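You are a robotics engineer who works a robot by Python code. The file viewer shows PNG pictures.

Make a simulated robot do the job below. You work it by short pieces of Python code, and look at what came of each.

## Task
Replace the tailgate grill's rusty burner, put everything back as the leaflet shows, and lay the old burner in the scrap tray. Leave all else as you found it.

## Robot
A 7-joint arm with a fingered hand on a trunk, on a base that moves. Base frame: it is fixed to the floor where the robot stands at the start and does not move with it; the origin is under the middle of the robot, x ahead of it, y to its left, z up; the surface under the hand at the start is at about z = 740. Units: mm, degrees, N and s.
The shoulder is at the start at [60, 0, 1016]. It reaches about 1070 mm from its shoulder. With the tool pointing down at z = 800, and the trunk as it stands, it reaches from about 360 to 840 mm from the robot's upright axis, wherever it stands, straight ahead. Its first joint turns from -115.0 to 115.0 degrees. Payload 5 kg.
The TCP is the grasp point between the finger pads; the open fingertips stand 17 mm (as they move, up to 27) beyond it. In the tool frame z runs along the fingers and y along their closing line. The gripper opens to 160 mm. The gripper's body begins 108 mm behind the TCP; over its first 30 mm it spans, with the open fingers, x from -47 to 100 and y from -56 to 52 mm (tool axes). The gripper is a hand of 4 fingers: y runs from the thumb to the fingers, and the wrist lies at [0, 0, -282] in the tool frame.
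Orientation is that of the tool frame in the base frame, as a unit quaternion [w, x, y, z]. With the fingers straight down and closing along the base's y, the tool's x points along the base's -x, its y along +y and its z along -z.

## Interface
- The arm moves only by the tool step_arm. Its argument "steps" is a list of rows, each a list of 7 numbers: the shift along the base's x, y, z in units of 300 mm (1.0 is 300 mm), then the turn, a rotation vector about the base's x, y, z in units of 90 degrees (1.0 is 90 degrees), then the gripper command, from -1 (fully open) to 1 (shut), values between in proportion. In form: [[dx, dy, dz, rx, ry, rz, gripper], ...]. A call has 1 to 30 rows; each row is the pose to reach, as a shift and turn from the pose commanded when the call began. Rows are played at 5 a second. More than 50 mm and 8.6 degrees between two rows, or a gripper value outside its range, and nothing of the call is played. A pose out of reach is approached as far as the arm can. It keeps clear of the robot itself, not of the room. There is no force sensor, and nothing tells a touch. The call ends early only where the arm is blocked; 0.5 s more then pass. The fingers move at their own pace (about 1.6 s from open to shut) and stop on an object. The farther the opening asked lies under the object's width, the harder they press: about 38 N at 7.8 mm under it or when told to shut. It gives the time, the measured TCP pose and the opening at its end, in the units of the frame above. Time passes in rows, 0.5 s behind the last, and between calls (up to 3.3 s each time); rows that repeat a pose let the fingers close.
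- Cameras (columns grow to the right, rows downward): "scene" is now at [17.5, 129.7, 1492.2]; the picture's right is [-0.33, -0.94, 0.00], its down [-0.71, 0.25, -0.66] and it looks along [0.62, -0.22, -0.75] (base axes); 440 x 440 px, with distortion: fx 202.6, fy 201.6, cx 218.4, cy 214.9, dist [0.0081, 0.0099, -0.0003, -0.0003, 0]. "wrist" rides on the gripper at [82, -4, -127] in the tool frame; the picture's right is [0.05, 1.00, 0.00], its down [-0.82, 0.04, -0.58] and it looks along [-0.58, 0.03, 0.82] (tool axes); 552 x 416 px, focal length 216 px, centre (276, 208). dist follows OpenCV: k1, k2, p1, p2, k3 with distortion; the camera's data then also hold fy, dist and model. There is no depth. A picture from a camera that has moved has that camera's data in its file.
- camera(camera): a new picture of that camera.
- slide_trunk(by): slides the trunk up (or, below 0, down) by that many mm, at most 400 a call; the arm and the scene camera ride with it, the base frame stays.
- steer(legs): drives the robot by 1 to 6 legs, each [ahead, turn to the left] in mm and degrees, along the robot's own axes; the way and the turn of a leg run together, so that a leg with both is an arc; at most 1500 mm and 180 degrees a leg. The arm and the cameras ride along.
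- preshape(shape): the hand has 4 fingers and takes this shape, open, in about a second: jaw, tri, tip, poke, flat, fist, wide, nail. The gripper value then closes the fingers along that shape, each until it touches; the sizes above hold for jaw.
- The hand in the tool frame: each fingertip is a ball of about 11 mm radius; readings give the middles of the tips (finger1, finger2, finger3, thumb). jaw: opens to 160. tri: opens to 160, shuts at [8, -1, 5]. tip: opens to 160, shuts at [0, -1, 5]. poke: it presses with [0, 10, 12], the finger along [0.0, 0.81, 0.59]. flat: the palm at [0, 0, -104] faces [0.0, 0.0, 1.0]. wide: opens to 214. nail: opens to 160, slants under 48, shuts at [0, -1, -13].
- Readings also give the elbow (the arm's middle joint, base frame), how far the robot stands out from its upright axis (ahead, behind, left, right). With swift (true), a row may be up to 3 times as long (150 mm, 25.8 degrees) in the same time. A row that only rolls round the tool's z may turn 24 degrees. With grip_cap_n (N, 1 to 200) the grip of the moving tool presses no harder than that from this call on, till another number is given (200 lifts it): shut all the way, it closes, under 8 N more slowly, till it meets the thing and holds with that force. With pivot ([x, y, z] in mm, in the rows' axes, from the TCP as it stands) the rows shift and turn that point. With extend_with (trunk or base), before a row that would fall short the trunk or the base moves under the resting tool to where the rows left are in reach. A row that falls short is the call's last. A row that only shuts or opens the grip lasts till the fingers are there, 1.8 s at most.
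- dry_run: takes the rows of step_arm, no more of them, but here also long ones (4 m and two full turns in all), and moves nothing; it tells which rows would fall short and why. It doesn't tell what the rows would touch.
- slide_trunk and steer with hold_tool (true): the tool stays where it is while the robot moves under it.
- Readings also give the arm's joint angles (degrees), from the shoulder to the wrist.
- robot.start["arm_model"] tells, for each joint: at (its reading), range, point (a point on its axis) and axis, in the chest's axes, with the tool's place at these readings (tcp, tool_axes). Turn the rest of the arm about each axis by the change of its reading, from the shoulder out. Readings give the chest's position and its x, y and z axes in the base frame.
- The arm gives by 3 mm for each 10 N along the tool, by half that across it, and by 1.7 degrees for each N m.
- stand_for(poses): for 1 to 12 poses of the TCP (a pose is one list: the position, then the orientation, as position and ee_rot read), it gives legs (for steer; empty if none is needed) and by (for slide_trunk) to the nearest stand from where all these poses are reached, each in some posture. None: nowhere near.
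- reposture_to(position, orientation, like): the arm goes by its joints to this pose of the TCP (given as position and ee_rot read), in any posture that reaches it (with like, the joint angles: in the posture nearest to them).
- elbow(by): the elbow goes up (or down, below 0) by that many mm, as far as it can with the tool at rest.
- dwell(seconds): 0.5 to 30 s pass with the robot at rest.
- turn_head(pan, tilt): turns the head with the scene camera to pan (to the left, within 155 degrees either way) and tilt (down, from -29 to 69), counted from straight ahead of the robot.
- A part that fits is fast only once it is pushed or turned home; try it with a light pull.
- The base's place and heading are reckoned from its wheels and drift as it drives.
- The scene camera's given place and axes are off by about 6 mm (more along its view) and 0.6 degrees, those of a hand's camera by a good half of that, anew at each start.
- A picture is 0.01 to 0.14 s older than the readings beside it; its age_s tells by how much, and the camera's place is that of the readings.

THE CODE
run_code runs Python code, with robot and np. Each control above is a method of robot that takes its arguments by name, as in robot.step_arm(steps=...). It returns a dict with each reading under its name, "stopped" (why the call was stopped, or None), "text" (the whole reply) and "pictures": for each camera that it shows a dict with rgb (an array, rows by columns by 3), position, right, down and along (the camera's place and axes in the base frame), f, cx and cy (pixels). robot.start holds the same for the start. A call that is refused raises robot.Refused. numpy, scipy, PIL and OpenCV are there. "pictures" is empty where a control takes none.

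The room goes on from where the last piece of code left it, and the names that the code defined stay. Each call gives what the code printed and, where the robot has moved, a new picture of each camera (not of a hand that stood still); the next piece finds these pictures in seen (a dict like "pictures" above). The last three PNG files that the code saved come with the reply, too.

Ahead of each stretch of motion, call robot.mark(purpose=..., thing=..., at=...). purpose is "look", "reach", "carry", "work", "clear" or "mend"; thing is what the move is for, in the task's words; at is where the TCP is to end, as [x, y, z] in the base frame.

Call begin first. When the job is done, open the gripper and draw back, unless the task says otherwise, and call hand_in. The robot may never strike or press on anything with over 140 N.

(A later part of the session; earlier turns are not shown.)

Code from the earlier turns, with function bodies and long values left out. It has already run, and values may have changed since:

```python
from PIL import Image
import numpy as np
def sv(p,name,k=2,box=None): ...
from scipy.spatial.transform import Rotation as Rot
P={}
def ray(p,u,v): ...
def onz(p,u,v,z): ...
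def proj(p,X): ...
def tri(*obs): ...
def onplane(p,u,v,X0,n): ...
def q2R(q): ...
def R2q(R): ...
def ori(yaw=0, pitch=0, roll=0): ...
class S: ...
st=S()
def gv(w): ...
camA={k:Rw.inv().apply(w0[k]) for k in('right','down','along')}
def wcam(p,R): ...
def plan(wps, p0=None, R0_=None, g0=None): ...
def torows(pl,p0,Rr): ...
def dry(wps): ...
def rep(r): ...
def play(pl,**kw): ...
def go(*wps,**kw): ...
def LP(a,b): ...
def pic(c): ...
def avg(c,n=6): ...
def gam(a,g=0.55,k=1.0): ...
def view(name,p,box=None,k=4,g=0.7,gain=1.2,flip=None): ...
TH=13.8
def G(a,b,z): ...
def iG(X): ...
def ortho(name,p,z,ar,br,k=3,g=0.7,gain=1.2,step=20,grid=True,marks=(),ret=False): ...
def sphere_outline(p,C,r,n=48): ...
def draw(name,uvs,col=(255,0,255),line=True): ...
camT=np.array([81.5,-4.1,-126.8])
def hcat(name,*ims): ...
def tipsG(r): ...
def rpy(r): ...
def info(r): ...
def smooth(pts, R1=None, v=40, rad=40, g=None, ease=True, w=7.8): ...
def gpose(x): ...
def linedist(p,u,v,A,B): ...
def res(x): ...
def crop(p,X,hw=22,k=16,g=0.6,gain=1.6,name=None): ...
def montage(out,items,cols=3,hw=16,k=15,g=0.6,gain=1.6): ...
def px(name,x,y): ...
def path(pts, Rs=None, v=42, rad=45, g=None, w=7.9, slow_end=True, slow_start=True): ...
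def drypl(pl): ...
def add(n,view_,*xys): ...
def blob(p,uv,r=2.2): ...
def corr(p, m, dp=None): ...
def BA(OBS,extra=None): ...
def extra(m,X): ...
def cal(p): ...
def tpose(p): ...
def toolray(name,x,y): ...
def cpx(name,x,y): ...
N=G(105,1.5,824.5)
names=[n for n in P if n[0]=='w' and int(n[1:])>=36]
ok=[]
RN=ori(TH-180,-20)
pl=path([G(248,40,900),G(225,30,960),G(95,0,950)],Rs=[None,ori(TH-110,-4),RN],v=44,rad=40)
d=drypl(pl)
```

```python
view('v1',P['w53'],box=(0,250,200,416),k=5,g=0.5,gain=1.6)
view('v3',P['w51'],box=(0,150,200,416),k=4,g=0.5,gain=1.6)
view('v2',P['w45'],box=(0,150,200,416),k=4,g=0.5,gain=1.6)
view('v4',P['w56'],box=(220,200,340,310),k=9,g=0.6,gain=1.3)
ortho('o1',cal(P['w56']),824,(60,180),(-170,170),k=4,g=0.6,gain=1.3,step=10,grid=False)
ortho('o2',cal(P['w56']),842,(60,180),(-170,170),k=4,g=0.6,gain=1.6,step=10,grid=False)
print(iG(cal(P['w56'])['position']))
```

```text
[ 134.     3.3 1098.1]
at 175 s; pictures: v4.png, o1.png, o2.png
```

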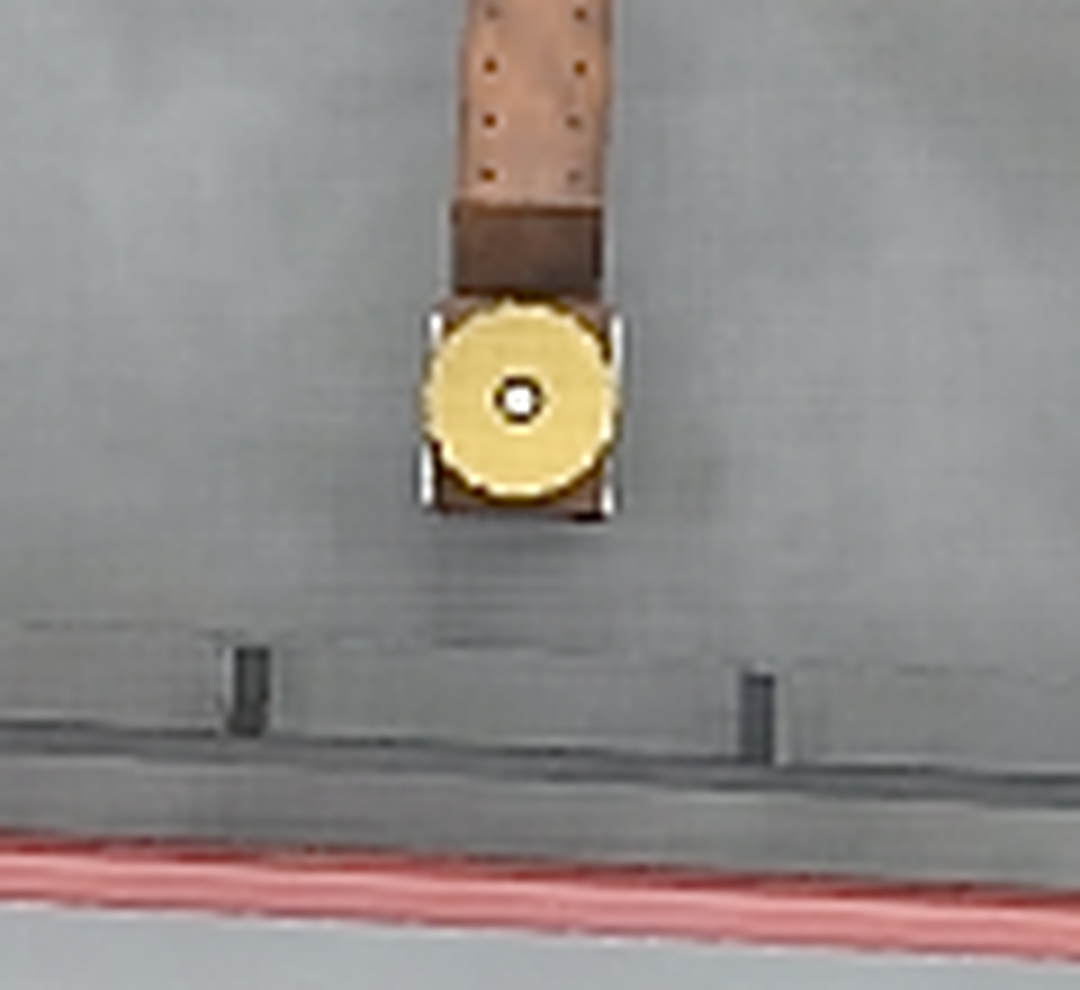

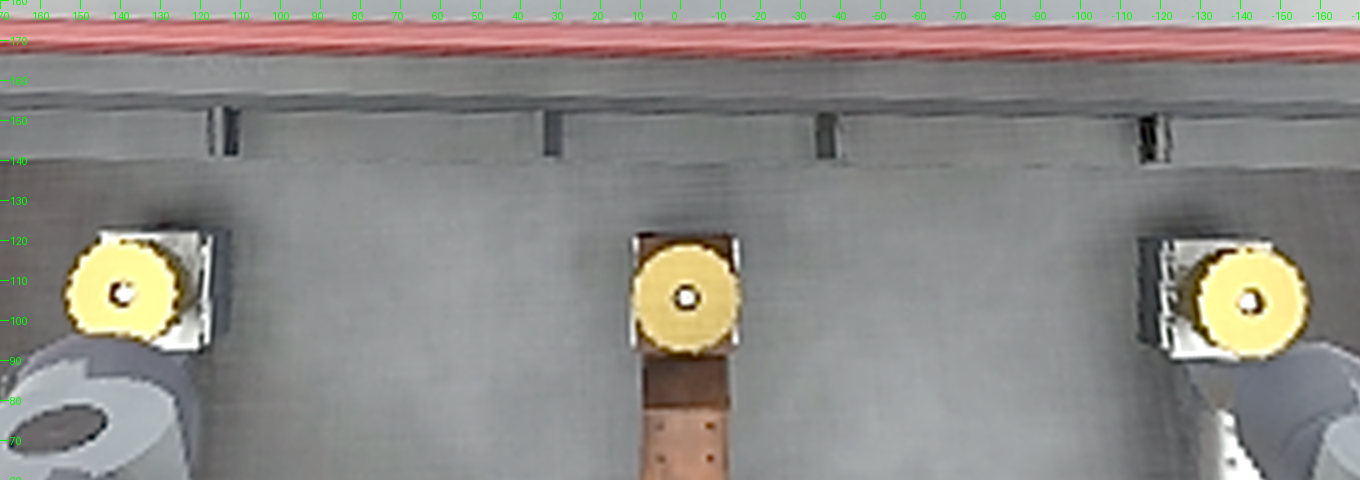

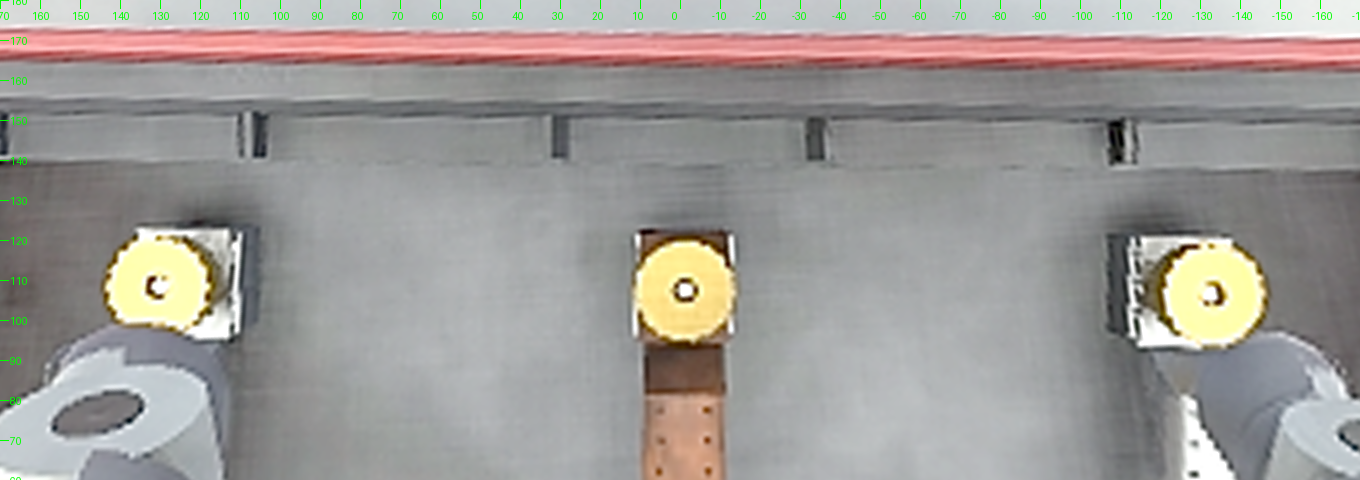

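```python
NUT=np.array([106,-0.8,825.5]);RNUT=13.5
def sdbox(X,lo,hi):
    lo,hi=np.array(lo,float),np.array(hi,float);q=np.maximum(lo-X,X-hi);return np.linalg.norm(np.maximum(q,0),axis=-1)+np.minimum(q.max(-1),0)
def sdcylz(X,c,r,z0,z1):
    q=np.stack([np.hypot(X[:,0]-c[0],X[:,1]-c[1])-r,np.maximum(z0-X[:,2],X[:,2]-z1)],1);return np.linalg.norm(np.maximum(q,0),axis=1)+np.minimum(q.max(1),0)
def sdtube(X,b):
    q=np.stack([np.hypot(X[:,1]-b,X[:,2]-820)-11,X[:,0]-80],1);return np.linalg.norm(np.maximum(q,0),axis=1)+np.minimum(q.max(1),0)
def sdwedge(X,b):
    A=np.array([79.4,831.]);B=np.array([89.4,815.]);Q=X[:,[0,2]];t=np.clip((Q-A)@(B-A)/((B-A)@(B-A)),0,1);d=np.linalg.norm(Q-A-t[:,None]*(B-A),axis=1)
    ins=((Q-A)@np.array([16,10.])<0)&(Q[:,0]>79)&(Q[:,1]>809);d=np.where(ins,0,d)
    return np.hypot(d,np.maximum(np.abs(X[:,1]-b)-11,0))
def envd(X):
    D={'wall':sdbox(X,[153,-300,700],[160,300,899]),'upl':sdbox(X,[147,-300,880],[160,300,887]),'lowl':sdbox(X,[139,-300,836],[160,300,844.5]),'floor':X[:,2]-790}
    for b in (-110,-33,30,106): D['tab%d'%b]=sdbox(X,[140,b-2.5,840],[160,b+2.5,854])
    for b in (NUT[1],139.5,-141):
        n='M' if b==NUT[1] else 'S%d'%b
        D['tube'+n]=sdtube(X,b);D['wedge'+n]=sdwedge(X,b);D['plate'+n]=sdbox(X,[89,b-12,812],[122,b+12,815.3]);D['post'+n]=sdbox(X,[92,b-13.5,780],[121,b+13.5,813])
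        if n!='M': D['nut'+n]=sdcylz(X,(106,b),13.5,815,825.5)
    return D
def handS(w):
    e=(w-27)/2;S=[]
    def chain(nm,x,pts,rs):
        for i in range(len(pts)-1):
            for t in np.linspace(0,1,4,endpoint=False): S.append((nm+str(i),np.r_[x,np.array(pts[i])*(1-t)+np.array(pts[i+1])*t],rs[i]*(1-t)+rs[i+1]*t))
    chain('f',0,[(24+e,6),(42+e*.95,-11),(56+e*.75,-49),(40,-105)],[10.5,12.5,15,15])
    chain('t',0,[(-26.1-e,4),(-36-e*.75,-18),(-58-e*.5,-52),(-38,-105)],[12.6,14.5,19,19])
    for x in (30,-30):
        chain('s%+d_'%x,x,[(122,-12),(115,-35),(90,-68),(42,-105)],[10.5,12,14,14])
        for dx in (-4,4): S.append(('sn',np.array([x+dx,131,-3.]),1.))
    for dx in (-4,4): S.append(('fn',np.array([dx,22.5+e,18.]),1.));S.append(('tn',np.array([dx,-28-e,18.]),1.))
    return [s[0] for s in S],np.array([s[1] for s in S]),np.array([s[2] for s in S])
RG=Rot.from_euler('z',-TH,degrees=True)
def clear(pg,R,w,top=3):
    n,C,r_=handS(w);X=np.array(pg)+(RG*R).apply(C);D=envd(X);out=[]
    for k,d in D.items():
        i=np.argmin(d-r_);out.append((round(float((d-r_)[i]),1),k,n[i]))
    return sorted(out)[:top]
def Rn_(phi,th,rho): return ori(TH-180+phi,-th,rho)   # phi>0: spare fingers swing to the rear wall (anticlockwise)
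def pinchpose(phi,th,rho,zc):
    R=Rn_(phi,th,rho);c=(RG*R).apply([0,0,5.0]);return np.array([NUT[0],NUT[1],zc])-c,R
for th in (10,15,20,25):
  for rho in (2,4,6):
    row=[]
    for phi in (6,3,0,-25,-30,-35,-40):
        p,R=pinchpose(phi,th,rho,823.5);c=min(clear(p,R,27,1)+clear(p,R,35,1));row.append('%d:%.1f %s/%s'%(phi,*c))
    print(th,rho,' | '.join(row))
```

```text
10 2 6:-6.5 tab-110/s+30_0 | 3:-5.3 lowl/s+30_0 | 0:-2.3 lowl/s+30_0 | -25:1.8 plateM/t0 | -30:-0.2 upl/t2 | -35:-5.2 upl/t2 | -40:-9.9 upl/t2
10 4 6:-5.5 tab-110/s+30_0 | 3:-3.5 tab-110/s+30_0 | 0:0.8 tab-110/s+30_0 | -25:1.3 plateM/t0 | -30:-0.7 upl/t2 | -35:-5.6 upl/t2 | -40:-10.1 upl/t2
10 6 6:-4.9 upl/s+30_1 | 3:-3.3 tab-110/s+30_0 | 0:0.7 tab-110/s+30_0 | -25:0.8 plateM/t0 | -30:-0.8 upl/t2 | -35:-5.6 upl/t2 | -40:-9.5 upl/t2
15 2 6:-5.3 tab-110/s+30_0 | 3:-2.8 lowl/s+30_0 | 0:-0.4 tubeS-141/sn | -25:1.8 plateM/t0 | -30:1.0 plateM/t0 | -35:-1.1 upl/t2 | -40:-6.0 upl/t2
15 4 6:-5.0 tab-110/s+30_0 | 3:-2.6 tab-110/s+30_0 | 0:1.7 wedgeS-141/sn | -25:1.3 plateM/t0 | -30:0.4 plateM/t0 | -35:-1.5 upl/t2 | -40:-6.3 upl/t2
15 6 6:-3.1 tab-110/s+30_0 | 3:-1.4 tab-110/s+30_0 | 0:2.7 postM/t0 | -25:0.8 plateM/t0 | -30:-0.1 plateM/t0 | -35:-2.2 lowl/t1 | -40:-6.0 upl/t2
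20 2 6:-4.2 tab-110/s+30_0 | 3:-4.1 wedgeS-141/s-30_0 | 0:-2.0 tubeS-141/sn | -25:1.8 plateM/t0 | -30:1.0 plateM/t0 | -35:0.0 plateM/t0 | -40:-2.0 upl/t2
20 4 6:-3.8 tab-110/s+30_0 | 3:-1.3 wedgeS-141/s-30_0 | 0:-0.4 wedgeS-141/sn | -25:1.3 plateM/t0 | -30:0.4 plateM/t0 | -35:-0.5 plateM/t0 | -40:-2.9 lowl/t1
20 6 6:-1.3 tab-110/s+30_0 | 3:0.9 tab-110/s+30_0 | 0:2.7 postM/t0 | -25:0.8 plateM/t0 | -30:-0.1 plateM/t0 | -35:-1.1 plateM/t0 | -40:-4.0 lowl/t1
25 2 6:-4.5 wedgeS-141/s-30_0 | 3:-4.6 wedgeS-141/s-30_0 | 0:-2.9 tubeS-141/sn | -25:1.8 plateM/t0 | -30:1.0 plateM/t0 | -35:0.0 plateM/t0 | -40:-0.9 plateM/t0
25 4 6:-2.6 wedgeS-141/s-30_0 | 3:-3.3 wedgeS-141/s-30_0 | 0:-1.4 tubeS-141/sn | -25:1.3 plateM/t0 | -30:0.4 plateM/t0 | -35:-0.5 plateM/t0 | -40:-1.6 plateM/t0
25 6 6:0.3 wedgeS-141/s-30_0 | 3:-0.1 wedgeS-141/s-30_0 | 0:1.5 wedgeS-141/sn | -25:0.8 plateM/t0 | -30:-0.1 plateM/t0 | -35:-1.1 plateM/t0 | -40:-2.3 lowl/t1
at 175 s; pictures: none, as the robot has not moved
```

```python
pN0,RN0=pinchpose(-28,20,5,823.5);print(pN0.round(1))
hov=pN0+[0,0,30]
for z in range(930,int(pN0[2]),-12): print(z,clear([pN0[0],pN0[1],z],RN0,42,2))
pl1=[(st.p+(G(pN0[0]-2,pN0[1],928)-st.p)*t,Rot.from_rotvec((RN0*st.R.inv()).as_rotvec()*t)*st.R,gv(38)) for t in np.linspace(0,1,9)[1:]]
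pl2=[(G(pN0[0],pN0[1],z),RN0,gv(38)) for z in (920,908,893,878,867,hov[2]+2,hov[2])]
print(drypl(pl1+pl2))
r=play(pl1+pl2);info(r);print(r['fingertips'])
P['w57']=avg('wrist',8)
view('v1',P['w57'],k=2,g=0.6,gain=1.3)
ortho('o1',cal(P['w57']),825.5,(70,150),(-45,45),k=10,g=0.8,gain=1.0,step=10)
```

```text
[104.7   0.4 828.2]
930 [(25.7, 'wall', 'tn'), (29.1, 'upl', 'tn')]
918 [(20.5, 'upl', 'tn'), (21.3, 'wall', 't0')]
906 [(15.8, 'upl', 't0'), (19.0, 'wall', 't0')]
894 [(13.0, 'upl', 't0'), (18.9, 'wall', 't0')]
882 [(13.0, 'upl', 't0'), (13.3, 'tab30', 'tn')]
870 [(8.2, 'tab30', 't0'), (10.8, 'lowl', 'tn')]
858 [(5.9, 'tab30', 't0'), (6.2, 'lowl', 't0')]
846 [(4.9, 'lowl', 't0'), (6.0, 'tab30', 't0')]
834 [(5.0, 'lowl', 't0'), (6.4, 'tab30', 't0')]
every row is in reach
t 178.6 pos [684.6 -75.2 857.1] err [ 0.   0.5 -1.1] rot err [ 0. -0.  0.] w 37.8 stopped None q [-0.2, 26.9, -4.1, 103.0, -22.1, 36.9, 100.4]
tcp [104.8   0.8 857.1] rot [-24.9  13.2 150.7] w 37.8 tips [[67.5, -118.2, 892.2], [93.4, -25.6, 854.7], [17.0, -93.6, 871.9], [121.1, 28.1, 850.2]]
[[29.9, 125.2, -15.0], [0.5, 28.4, 5.4], [-29.9, 125.4, -15.1], [0.1, -32.2, 4.4]]
at 179 s; pictures: scene, wrist, v1.png, o1.png
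```

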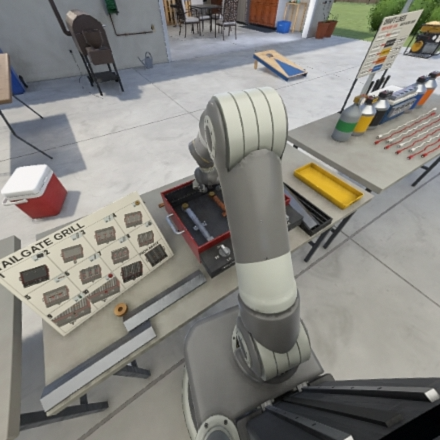

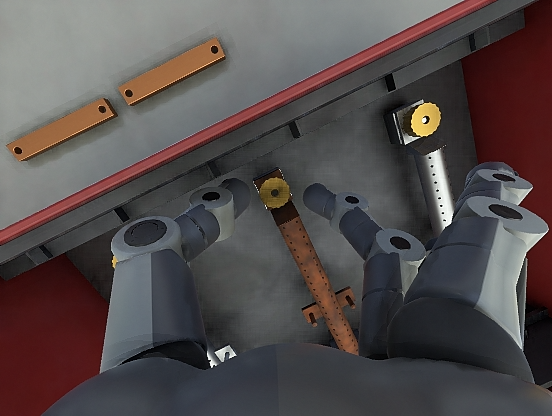

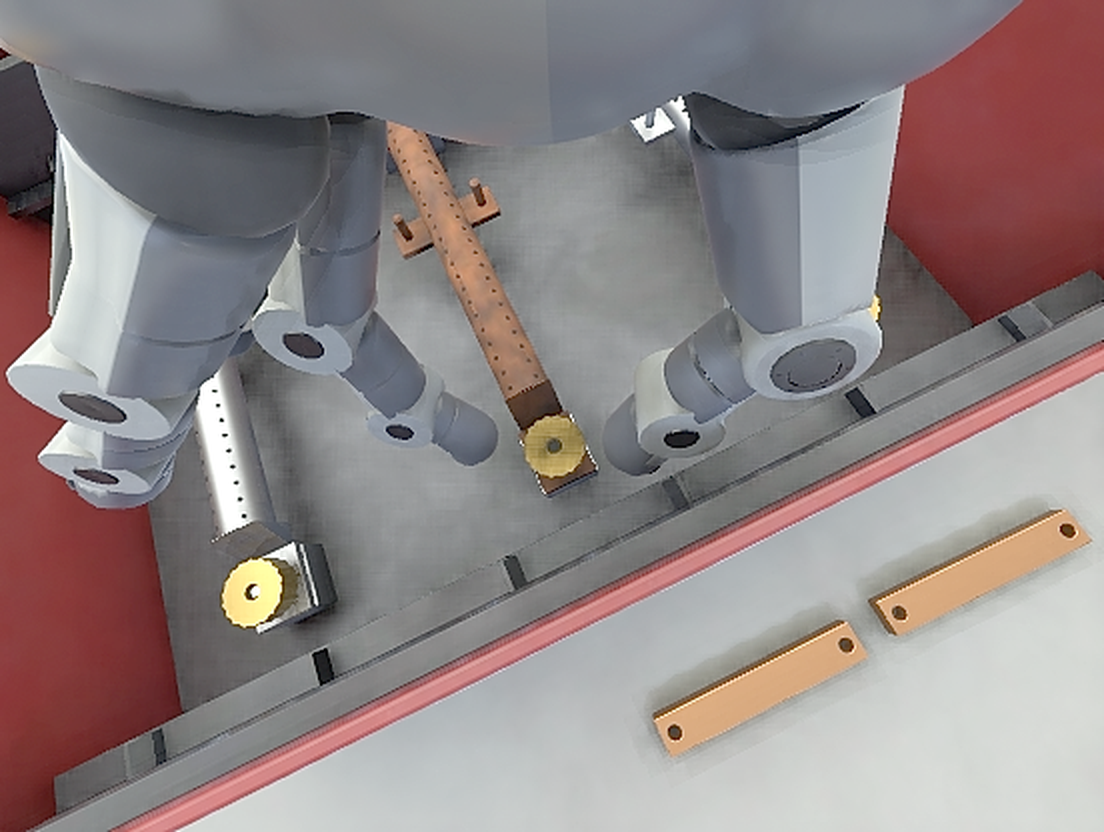

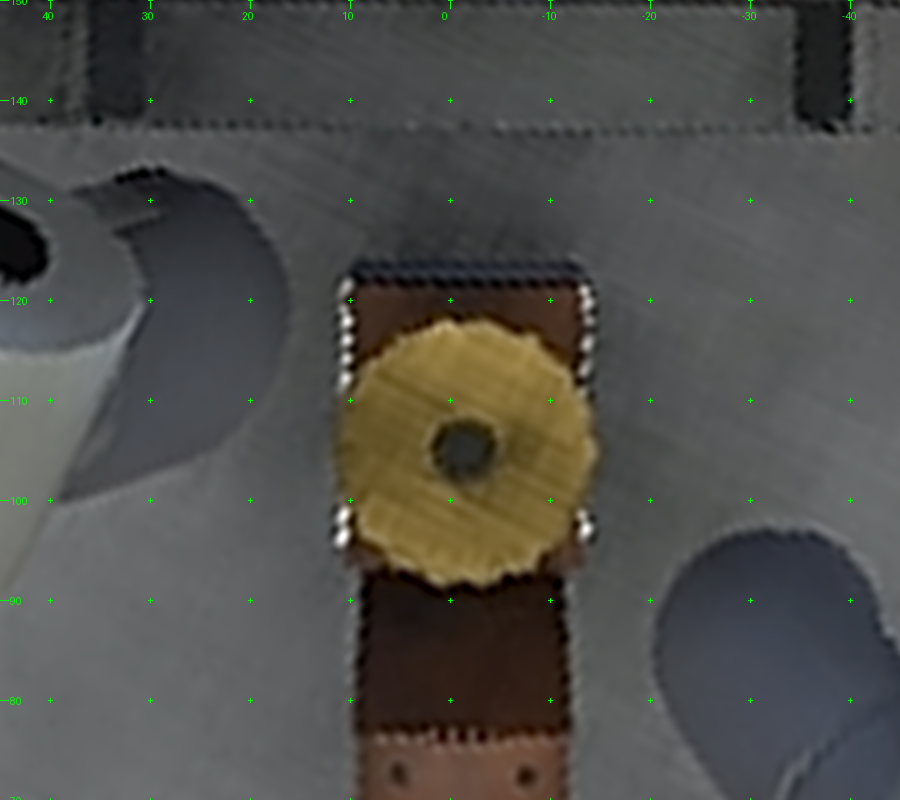

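```python
NUT=np.array([105.1,-1.3,825.7]);RNUT=13.0
def pinchpose(phi,th,rho,zc):
    R=Rn_(phi,th,rho);c=(RG*R).apply([0,-0.9,5.0]);return np.array([NUT[0],NUT[1],zc])-c,R
def nutfit(p,z=None,show=None,c0=None):
    # centre, radius and knurl phase of the nut's top face on the plane z
    z=z or NUT[2];c0=NUT if c0 is None else c0;k=10
    o=ortho(None,cal(p),z,(c0[0]-22,c0[0]+22),(c0[1]-22,c0[1]+22),k=k,g=1,gain=1,ret=True).astype(float)
    Y=(o[...,1]-o[...,2]);c=np.array([220.,220.])
    from scipy.ndimage import map_coordinates as mc,gaussian_filter as gf
    Y=gf(o[...,1]*1.0+0.0*Y,1.5);ang=np.radians(np.arange(0,360,1.));rr=np.arange(105,155,1.)
    for it in range(3):
        pr=mc(Y,[c[1]-np.outer(np.cos(ang),rr),c[0]-np.outer(np.sin(ang),rr)],order=1);gr=-np.gradient(pr,axis=1);i=gr.argmax(1);re=rr[i];wgt=gr.max(1)
        A=np.stack([np.ones_like(ang),np.cos(ang),np.sin(ang),np.cos(20*ang),np.sin(20*ang)],1);w_=np.clip(wgt/np.median(wgt),0,1)
        for _ in range(4):
            x=np.linalg.lstsq(A*w_[:,None],re*w_,rcond=None)[0];res=re-A@x;w_=np.clip(wgt/np.median(wgt),0,1)/(1+(res/3)**2)
        c=c+np.array([-x[2],-x[1]])
    return dict(a=round(c0[0]+22-(c[1]+.5)/k,2),b=round(c0[1]+22-(c[0]+.5)/k,2),r=round(x[0]/k,2),amp=round(np.hypot(x[3],x[4])/k,2),ph=round(np.degrees(np.arctan2(x[4],x[3]))/20%18,1))
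for n in ['w51','w53','w56','w57']: print(n,nutfit(P[n]))
p0,R0_=pinchpose(-28,20,5,823.3)
r=play(path([G(*p0)],v=12,g=gv(35)));info(r)
P['w58']=avg('wrist',6);print(nutfit(P['w58']))
r=go(dict(g=1,gnow=True,n=1),grip_cap_n=38);info(r)
P['w59']=avg('wrist',6);print(nutfit(P['w59']))
view('v1',P['w59'],box=(176,130,376,290),k=5,g=0.6,gain=1.3)
```

```text
w51 {'a': np.float64(105.12), 'b': np.float64(-0.42), 'r': np.float64(13.06), 'amp': np.float64(0.03), 'ph': np.float64(12.0)}
w53 {'a': np.float64(105.42), 'b': np.float64(-0.07), 'r': np.float64(13.04), 'amp': np.float64(0.02), 'ph': np.float64(15.4)}
w56 {'a': np.float64(105.57), 'b': np.float64(-1.5), 'r': np.float64(13.22), 'amp': np.float64(0.07), 'ph': np.float64(7.6)}
w57 {'a': np.float64(104.71), 'b': np.float64(-1.45), 'r': np.float64(13.14), 'amp': np.float64(0.15), 'ph': np.float64(7.1)}
t 180.3 pos [684.9 -77.1 827.9] err [ 1.3  0.1 -0.2] rot err [ 0. -0.  0.] w 35.0 stopped None q [-0.6, 29.5, -4.8, 104.2, -21.3, 32.5, 102.3]
tcp [104.7  -1.1 827.9] rot [-24.9  13.2 150.7] w 35.0 tips [[67.9, -119.2, 863.2], [93.1, -26.7, 824.5], [16.8, -95.5, 842.7], [119.8, 24.9, 822.3]]
{'a': np.float64(106.09), 'b': np.float64(-1.26), 'r': np.float64(13.17), 'amp': np.float64(0.07), 'ph': np.float64(6.0)}
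t 182.0 pos [683.8 -77.5 827.1] err [ 0.2 -0.3 -1. ] rot err [-0.  -0.   0.1] w 20.5 stopped None q [-0.4, 29.5, -4.6, 104.2, -21.2, 32.5, 102.1]
tcp [103.5  -1.2 827.1] rot [-24.9  13.2 150.8] w 20.5 tips [[78.1, -107.2, 848.8], [97.7, -17.1, 822.6], [27.4, -82.8, 827.5], [115.2, 18.2, 822.5]]
{'a': np.float64(105.64), 'b': np.float64(-1.28), 'r': np.float64(13.06), 'amp': np.float64(0.2), 'ph': np.float64(5.7)}
at 182 s; pictures: scene, wrist, v1.png
```

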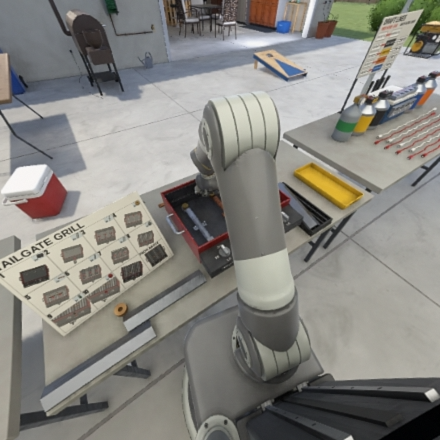

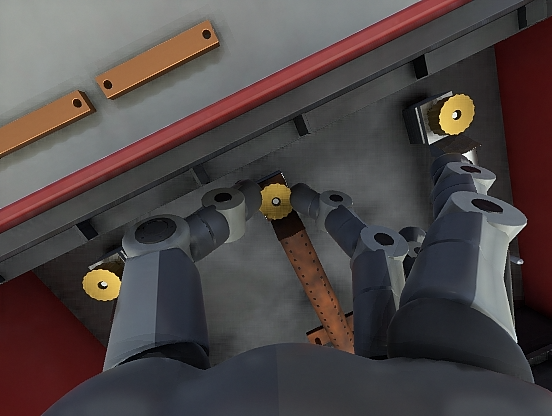

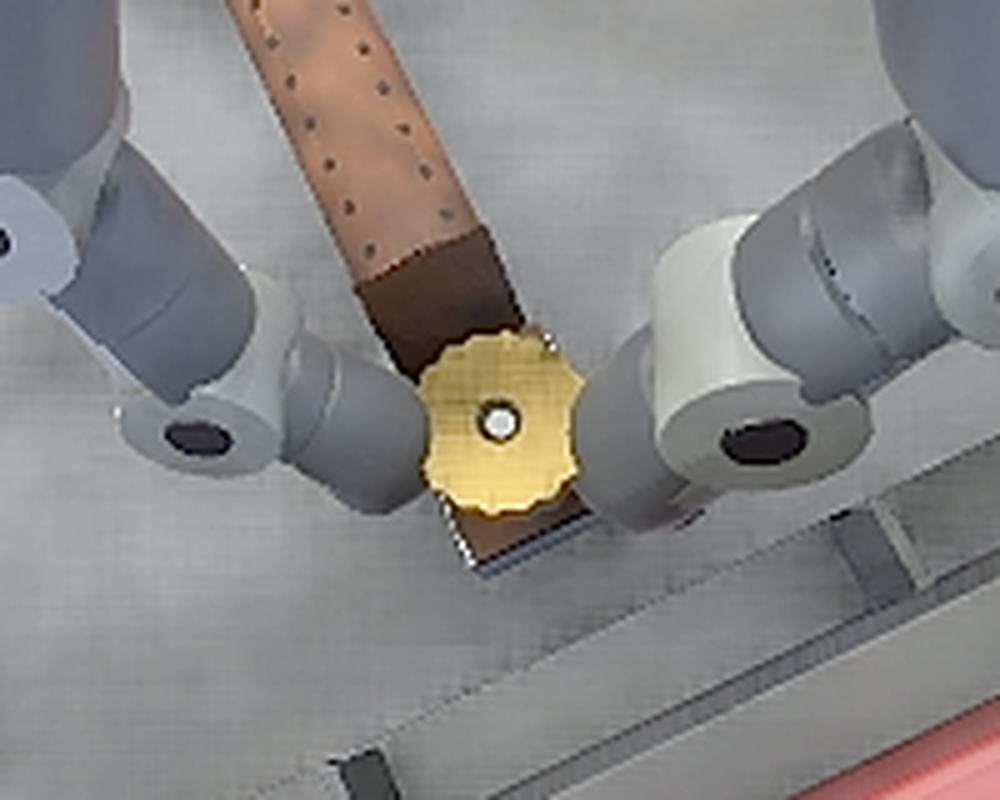

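```python
print(r['fingertips'])
from scipy.ndimage import map_coordinates as mc,gaussian_filter as gf
def nutprof(p,z=None,c0=None):
    z=z or NUT[2];c0=NUT if c0 is None else c0;k=10
    o=ortho(None,cal(p),z,(c0[0]-22,c0[0]+22),(c0[1]-22,c0[1]+22),k=k,g=1,gain=1,ret=True).astype(float)
    c=np.array([220.,220.]);Y=gf(o[...,1],1.5);ang=np.radians(np.arange(0,360,1.));rr=np.arange(105,155,1.)
    for it in range(3):
        pr=mc(Y,[c[1]-np.outer(np.cos(ang),rr),c[0]-np.outer(np.sin(ang),rr)],order=1);gr=-np.gradient(pr,axis=1);re=rr[gr.argmax(1)];wgt=gr.max(1)
        A=np.stack([np.ones_like(ang),np.cos(ang),np.sin(ang)],1);w_=np.clip(wgt/np.median(wgt),0,1)
        for _ in range(4):
            x=np.linalg.lstsq(A*w_[:,None],re*w_,rcond=None)[0];res=re-A@x;w_=np.clip(wgt/np.median(wgt),0,1)/(1+(res/6)**2)
        c=c+np.array([-x[2],-x[1]])
    return np.clip(res,-8,8)*w_,ang,(c0[0]+22-(c[1]+.5)/k,c0[1]+22-(c[0]+.5)/k,x[0]/k)
for n in ['w51','w53','w57','w58','w59']:
    res,ang,c=nutprof(P[n]);F=[(m,round(abs((res*np.exp(1j*m*ang)).mean())*.2,2),round(np.degrees(np.angle((res*np.exp(1j*m*ang)).mean()))/m%(360/m),1)) for m in range(12,26)]
    print(n,np.round(c,2),sorted(F,key=lambda f:-f[1])[:2])
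SP=np.array([125.3,-15.])
def handS(w):
    e=(w-21)/2;S=[]
    def chain(nm,x,pts,rs):
        for i in range(len(pts)-1):
            for t in np.linspace(0,1,4,endpoint=False): S.append((nm+str(i),np.r_[x,np.array(pts[i])*(1-t)+np.array(pts[i+1])*t],rs[i]*(1-t)+rs[i+1]*t))
    chain('f',0,[(20+e,6),(39+e*.95,-11),(54+e*.75,-49),(40,-105)],[10.5,12.5,15,15])
    chain('t',0,[(-23.6-e,4),(-34-e*.75,-18),(-56-e*.5,-52),(-38,-105)],[12.6,14.5,19,19])
    for x in (30,-30):
        chain('s%+d_'%x,x,[SP,SP+(-5,-24),(SP+(42,-105))/2+(8,-8),(42,-105)],[10.5,12,14,14])
        for dx in (-4,4): S.append(('sn',np.array([x+dx,SP[0]+9,SP[1]+9.]),1.))
    for dx in (-4,4): S.append(('fn',np.array([dx,18.5+e,18.]),1.));S.append(('tn',np.array([dx,-25.5-e,18.]),1.))
    return [s[0] for s in S],np.array([s[1] for s in S]),np.array([s[2] for s in S])
def envd(X):
    D={'wall':sdbox(X,[152,-300,700],[160,300,899]),'upl':sdbox(X,[146,-300,880],[160,300,887]),'lowl':sdbox(X,[137.5,-300,836],[160,300,844.5]),'floor':X[:,2]-790}
    for b in (-110,-33,30,106): D['tab%d'%b]=sdbox(X,[138,b-2.5,840],[160,b+2.5,854])
    for b in (NUT[1],139,-141):
        n='M' if b==NUT[1] else 'S%d'%b
        D['tube'+n]=sdtube(X,b);D['wedge'+n]=sdwedge(X,b);D['plate'+n]=sdbox(X,[89,b-12,812],[121,b+12,815.5]);D['post'+n]=sdbox(X,[91,b-13,780],[122,b+13,813])
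        if n!='M': D['nut'+n]=sdcylz(X,(105,b),13.5,815,825.7)
    return D
SP=np.array(r['fingertips'])[[0,2],1:].mean(0)
for th in (20,24,28):
    row=[]
    for phi in (2,0,-3,-6,-10,-28):
        p,R=pinchpose(phi,th,5,823.3);c=[x for x in clear(p,R,21,6) if not x[1].endswith('M')][0];row.append('%d:%.1f %s/%s'%(phi,*c))
    print(th,' | '.join(row))
```

```text
[[29.7, 107.1, -2.4], [0.1, 16.3, 6.4], [-30.4, 107.3, -1.5], [0.3, -23.0, 2.9]]
w51 [105.1  -0.4  13.1] [(18, np.float64(0.21), np.float64(9.6)), (12, np.float64(0.01), np.float64(6.2))]
w53 [105.4  -0.1  13.1] [(18, np.float64(0.21), np.float64(9.7)), (15, np.float64(0.03), np.float64(1.7))]
w57 [104.7  -1.4  13.1] [(18, np.float64(0.11), np.float64(9.0)), (20, np.float64(0.07), np.float64(7.2))]
w58 [106.1  -1.3  13.2] [(18, np.float64(0.16), np.float64(9.8)), (12, np.float64(0.04), np.float64(28.5))]
w59 [105.7  -1.1  13.1] [(18, np.float64(0.14), np.float64(9.1)), (16, np.float64(0.06), np.float64(12.5))]
20 2:-7.0 tab-110/s+30_0 | 0:-3.4 tab-110/s+30_0 | -3:2.2 tab-110/s+30_0 | -6:7.8 tab-110/s+30_0 | -10:15.4 lowl/s+30_0 | -28:7.6 lowl/t1
24 2:-5.7 tab-110/s+30_0 | 0:-2.2 tab-110/s+30_0 | -3:3.4 tab-110/s+30_0 | -6:9.0 tab-110/s+30_0 | -10:15.8 tubeS-141/sn | -28:9.2 lowl/t1
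28 2:-4.4 tab-110/s+30_0 | 0:-0.8 tab-110/s+30_0 | -3:4.7 tab-110/s+30_0 | -6:10.4 tab-110/s+30_0 | -10:15.4 tubeS-141/sn | -28:10.7 lowl/t0
at 182 s; pictures: none, as the robot has not moved
```

```python
def knurl(p,z=None):
    res,ang,c=nutprof(p,z);f=(res*np.exp(1j*18*ang)).mean();return 'centre %.2f %.2f r %.2f amp %.2f phase %.1f'%(*c,abs(f)*.2,np.degrees(np.angle(f))/18%20)
robot.mark(purpose='work',thing='thumb nut of the rusty burner',at=G(*pinchpose(-3,20,5,823.3)[0]).tolist())
pl=[(G(*pinchpose(f,20,5,823.3)[0]),Rn_(f,20,5),1) for f in (-25,-20,-14,-8,-4,-3)]
r=play(pl);info(r)
P['w60']=avg('wrist',6);print(knurl(P['w60']))
view('v1',P['w60'],box=(176,130,376,290),k=5,g=0.6,gain=1.3)
```

```text
t 183.6 pos [684.2 -77.8 827.2] err [ 0.4  0.2 -0.9] rot err [ 0.1 -0.1 -0.8] w 20.6 stopped None q [16.9, 29.2, 11.2, 105.4, -16.2, 29.6, 70.7]
tcp [103.8  -1.6 827.2] rot [-30.6   8.5 174.2] w 20.6 tips [[126.6, -98.4, 841.7], [105.0, -18.5, 822.6], [70.7, -95.7, 819.9], [106.6, 20.9, 822.6]]
centre 103.87 -1.14 r 12.99 amp 0.14 phase 11.9
at 184 s; pictures: scene, wrist, v1.png
```

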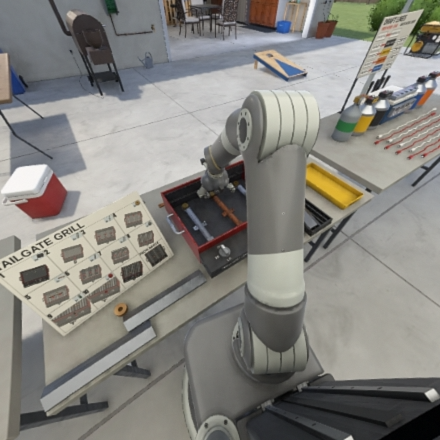

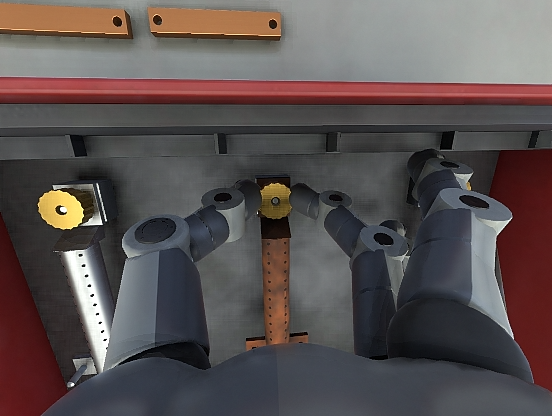

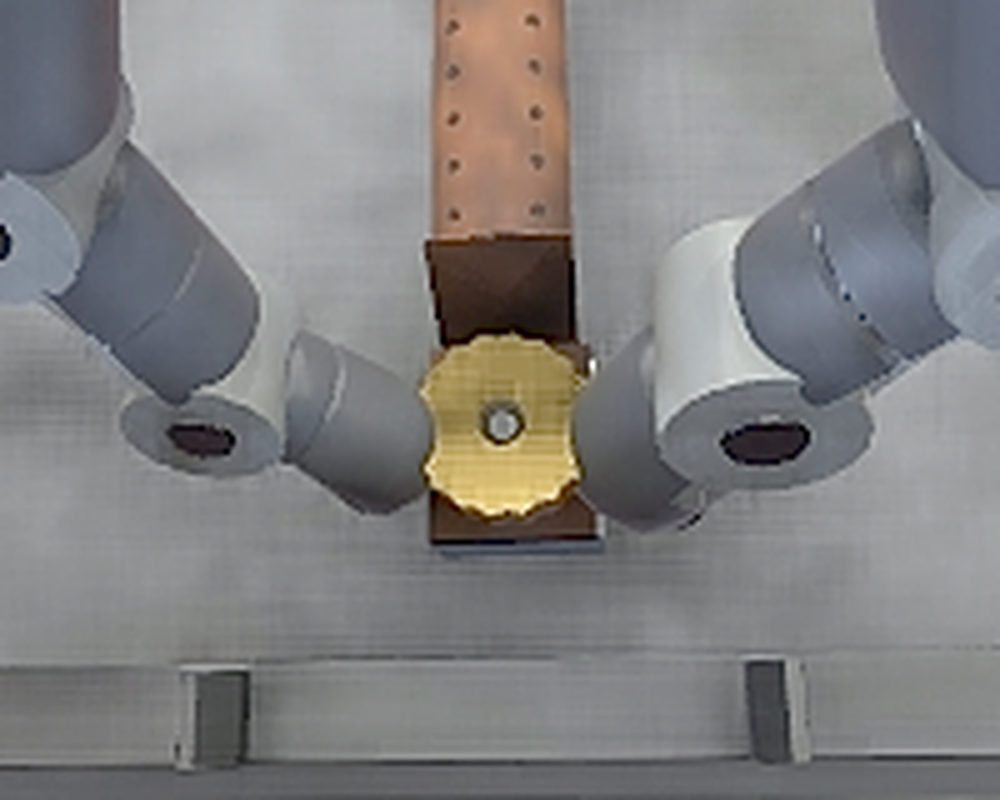

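```python
print(r['fingertips'],r['ee_rot'])
P['w60']=avg('wrist',25);print(knurl(P['w60']))
def face(p,k=12):
    res,ang,c=nutprof(p)
    o=ortho(None,cal(p),NUT[2],(c[0]-16,c[0]+16),(c[1]-16,c[1]+16),k=k,g=1,gain=1,ret=True).astype(float)
    return o
ims=[]
for n in ['w51','w53','w58','w59','w60']:
    o=face(P[n]);L=o[...,:2].mean(2);yy,xx=np.mgrid[:L.shape[0],:L.shape[1]];rr=np.hypot(yy-192,xx-192)/12;m=(rr>5)&(rr<10)
    h=gf(L,3)-gf(L*m,25)/np.maximum(gf(m*1.,25),1e-3)
    ims.append(Image.fromarray(np.clip(128+h*12,0,255).astype(np.uint8)).convert('RGB'))
hcat('o1',*ims[:3]);hcat('o2',*ims[3:])
hcat('o3',*[Image.fromarray(face(P[n],16).astype(np.uint8)) for n in ['w59','w60']])
```

```text
[[29.6, 96.0, 4.1], [0.1, 16.3, 6.4], [-30.5, 95.1, 5.4], [0.3, -23.0, 2.9]] [0.027, 0.979, 0.093, 0.177]
centre 103.87 -1.15 r 12.99 amp 0.15 phase 12.0
at 184 s; pictures: o1.png, o2.png, o3.png
```

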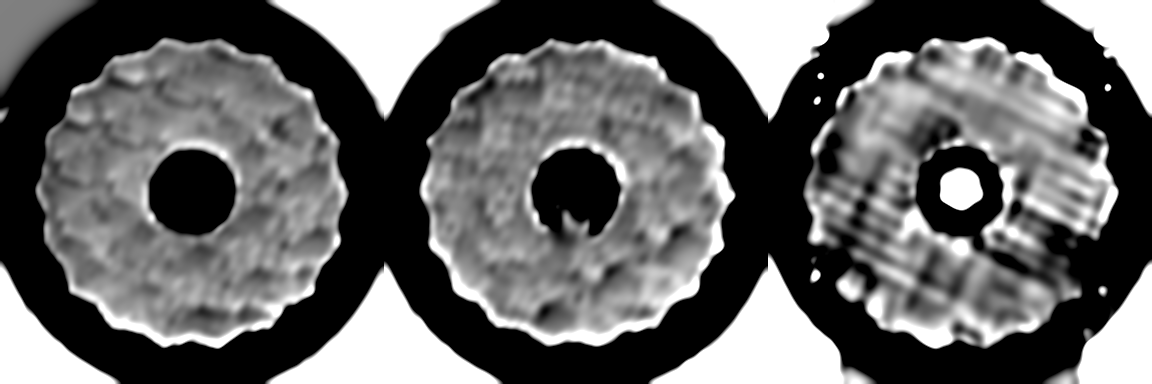

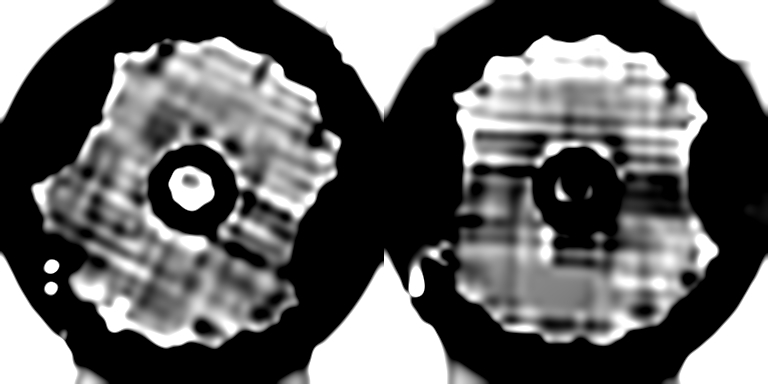

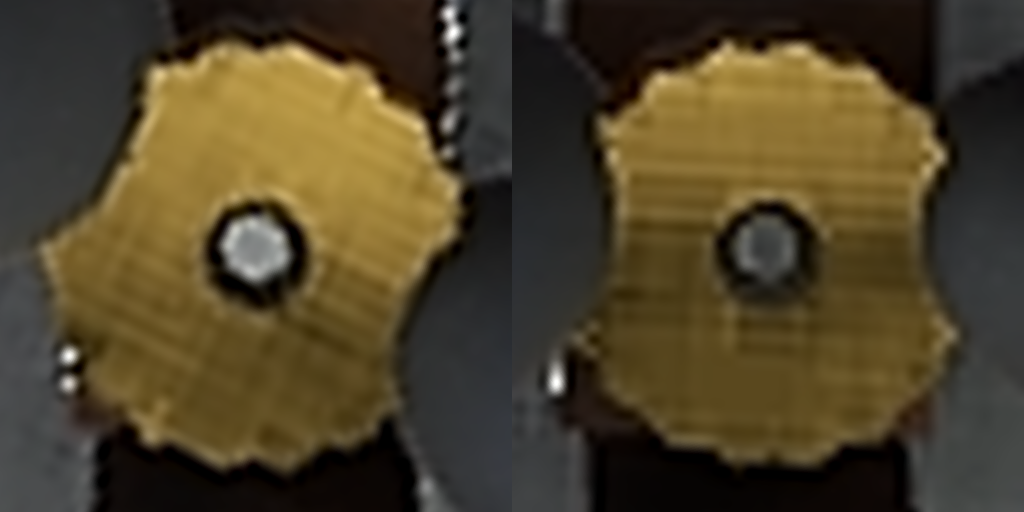

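```python
SP=np.array([125.3,-15.])
def balls(w): return np.array([0,w/2+9.8,5.8]),np.array([0,-w/2-13.0,4.0])
def rollpt(dig,s,d,z,R,w):
    # TCP (G) that puts the finger ('f', right side) or thumb ('t', left side) ball at offset s along a, d sideways from the nut's axis
    bf,bt=balls(w);c=(RG*R).apply(bf if dig=='f' else bt)
    return np.array([NUT[0]+s,NUT[1]+(-d if dig=='f' else d),z])-c
best=[]
for phi in (-6,-8,-10,-12):
  for th in (15,20,25):
    for rho in (4,6,8):
        R=Rn_(phi,th,rho);m=[]
        for dig,d in (('f',18.5),('t',20.6)):
            for s in (-13,0,14):
                p=rollpt(dig,s,d,824.8,R,29)
                n,C,r_=handS(29);X=p+(RG*R).apply(C);D=envd(X)
                for k,dd in D.items():
                    v=dd-r_
                    if k.endswith('M'): v=np.where([(q[0]==dig) for q in n],99,v)
                    i=v.argmin();m.append((round(float(v[i]),1),k,n[i],dig,s))
        best.append((min(m),phi,th,rho))
for b_ in sorted(best,reverse=True)[:8]: print(b_)
```

```text
((5.8, 'lowl', 't0', 'f', 14), -6, 25, 8)
((4.8, 'tubeS-141', 'sn', 't', -13), -6, 25, 6)
((4.4, 'lowl', 't0', 'f', 14), -6, 20, 8)
((4.0, 'lowl', 't0', 'f', 14), -6, 20, 6)
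((3.8, 'lowl', 't0', 'f', 14), -8, 25, 8)
((3.2, 'lowl', 't0', 'f', 14), -8, 25, 6)
((2.8, 'lowl', 't0', 'f', 14), -6, 15, 8)
((2.3, 'tubeS-141', 'sn', 't', -13), -6, 20, 4)
at 184 s; pictures: none, as the robot has not moved
```

```python
RH=Rn_(-7,20,6);WH=29
def RP(dig,s,d,z=824.8): return (G(*rollpt(dig,s,d,z,RH,WH)),RH,gv(WH))
r=go(dict(g=gv(WH),gnow=True,n=1));info(r);print(r['fingertips'])
P['w61']=avg('wrist',6);print(knurl(P['w61']))
pl=[RP('f',0,22),RP('f',1,18.5),RP('f',5,18.5),RP('f',10,18.5),RP('f',14,18.5)]
r=play(pl);info(r);print(r['fingertips'])
P['w62']=avg('wrist',6);print(knurl(P['w62']))
view('v1',P['w61'],box=(176,130,376,290),k=5,g=0.6,gain=1.3)
view('v2',P['w62'],box=(176,130,376,290),k=5,g=0.6,gain=1.3)
```

```text
t 184.9 pos [683.8 -79.1 826.8] err [ 0.  -1.1 -1.3] rot err [ 0.1  0.1 -0.6] w 28.9 stopped None q [17.2, 29.1, 11.4, 105.4, -16.1, 29.7, 70.3]
tcp [103.1  -2.8 826.8] rot [-30.5   8.3 174.5] w 28.9 tips [[126.9, -98.9, 842.0], [103.7, -23.6, 823.1], [70.4, -97.0, 819.4], [105.6, 24.8, 821.2]]
[[30.4, 95.4, 3.4], [-0.1, 20.4, 5.7], [-30.5, 95.1, 5.4], [-0.4, -28.0, 3.3]]
centre 105.05 -2.80 r 13.14 amp 0.16 phase 11.8
t 186.4 pos [694.2 -70.9 828. ] err [-4.3 -3.4  0.3] rot err [-0.1 -0.3 -2.3] w 27.6 stopped None q [10.3, 29.9, 6.4, 103.9, -20.3, 30.0, 81.9]
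tcp [115.2   2.7 828. ] rot [-29.5  11.6 169. ] w 27.6 tips [[128.5, -97.5, 845.9], [113.3, -19.7, 824.0], [73.2, -87.9, 822.7], [120.1, 26.3, 822.9]]
[[30.1, 98.1, 3.2], [-0.5, 21.9, 6.6], [-30.5, 95.1, 5.4], [0.1, -24.5, 2.7]]
centre 104.87 -0.64 r 13.09 amp 0.11 phase 13.0
at 186 s; pictures: scene, wrist, v1.png, v2.png
```

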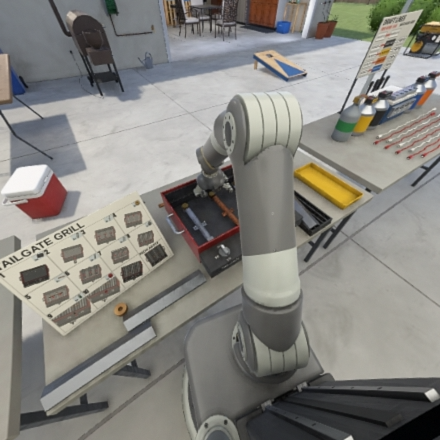

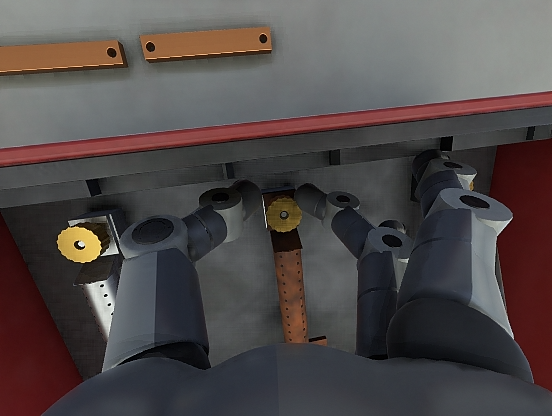

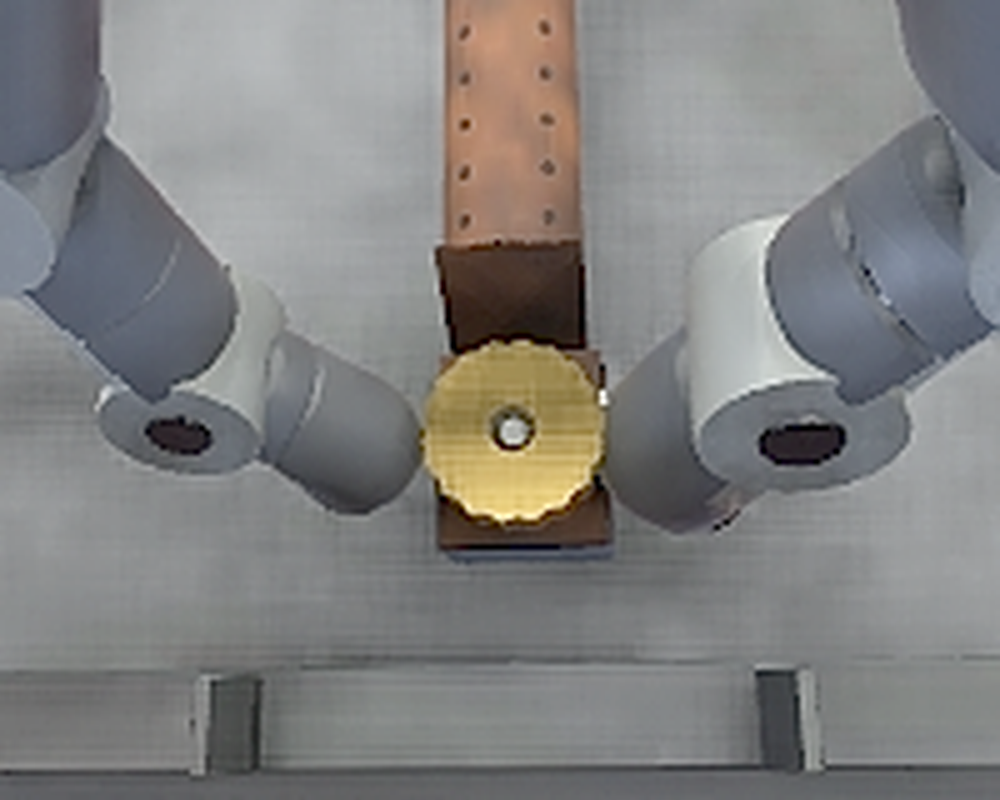

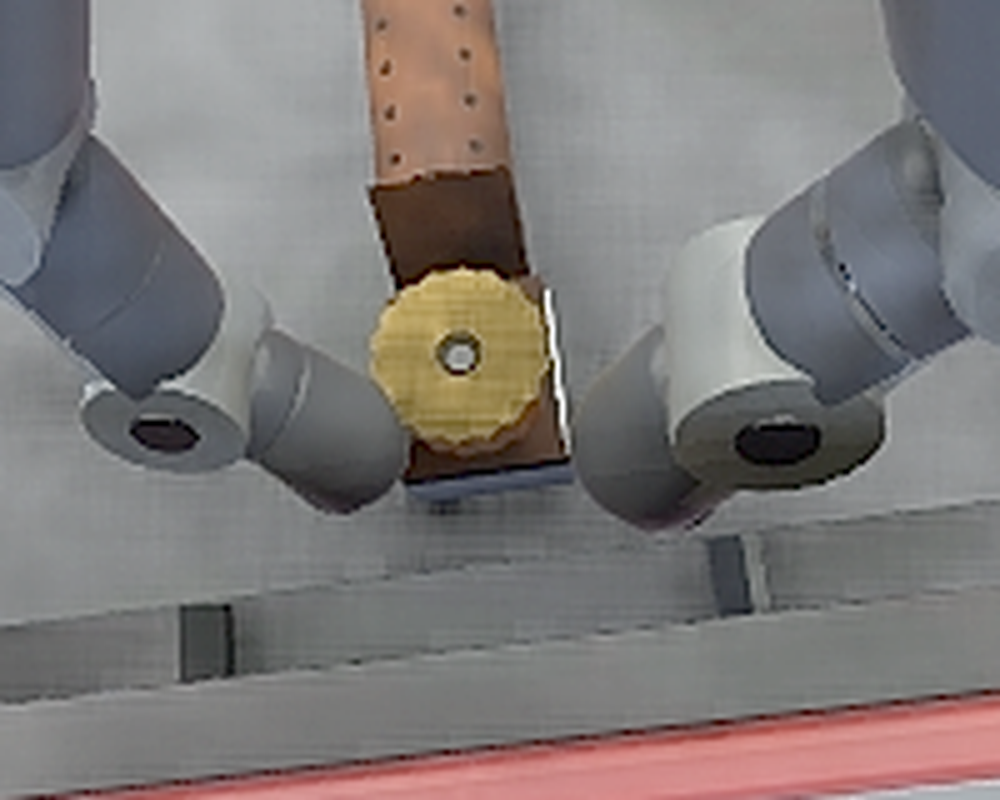

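```python
def loopclear(phi,th,rho,w=29,ss=(-13,0,14),z=824.8):
    global SP
    R=Rn_(phi,th,rho);m=[]
    for sp in ([95,5.4],[110,-3],[125.3,-15]):
        SP=np.array(sp,float);n,C,r_=handS(w)
        for dig,d in (('f',18.5),('t',20.6)):
            for s in ss:
                p=rollpt(dig,s,d,z,R,w);X=p+(RG*R).apply(C);D=envd(X)
                for k,dd in D.items():
                    v=dd-r_
                    if k.endswith('M'): v=np.where([(q[0]==dig) for q in n],99,v)
                    i=v.argmin();m.append((round(float(v[i]),1),k,n[i],dig,s,sp[0]))
    return sorted(m)
best=[]
for phi in (-10,-12,-14,-16,-18):
  for th in (15,20,25,30):
    for rho in (6,8,10,12):
        best.append((loopclear(phi,th,rho)[0],phi,th,rho))
for b_ in sorted(best,reverse=True)[:12]: print(b_)
print(robot.start['text'][:1500])
```

```text
((1.7, 'lowl', 's+30_0', 'f', 14, 95), -12, 30, 12)
((0.5, 'lowl', 's+30_0', 'f', 14, 95), -10, 30, 12)
((0.4, 'lowl', 't1', 'f', 14, 95), -14, 30, 12)
((-0.0, 'lowl', 's+30_0', 'f', 14, 95), -12, 30, 10)
((-0.2, 'lowl', 't0', 'f', 14, 95), -14, 30, 10)
((-0.8, 'lowl', 's+30_0', 'f', 14, 95), -12, 25, 12)
((-0.9, 'lowl', 't0', 'f', 14, 95), -14, 30, 8)
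((-1.2, 'lowl', 't0', 'f', 14, 95), -14, 30, 6)
((-1.5, 'lowl', 's+30_0', 'f', 14, 95), -10, 30, 10)
((-1.5, 'lowl', 's+30_0', 'f', 14, 95), -12, 30, 8)
((-1.6, 'lowl', 't1', 'f', 14, 95), -14, 25, 12)
((-1.8, 'lowl', 't1', 'f', 14, 95), -14, 25, 10)
t: 0.0
position: [528.6, -9.6, 1032.8]
ee_rot: [0.0, 0.0, 1.0, 0.0]
gripper_width: 160.0
shape: jaw
fingertips: [[29.5, 90.2, 6.6], [0.5, 90.3, 7.9], [-30.2, 89.9, 7.0], [1.0, -92.7, 3.9]]
joint angles: [-0.1, 6.3, -1.3, 101.3, -24.8, 85.9, -116.2]
elbow: [141.0, -1.1, 1396.1]
trunk travel left (down, up): [-625.0, 365.0]
robot x, y, heading: [0.4, 1.5, 0.4]
stands out: [590.0, 302.0, 345.0, 345.0]
chest position: [-0.2, 1.0, 1016.4]
chest axes: [[1.0, 0.0, 0.0], [0.0, 1.0, 0.0], [0.0, 0.0, 1.0]]
head pan, tilt: [-19.1, 48.8]
at 186 s; pictures: none, as the robot has not moved
```

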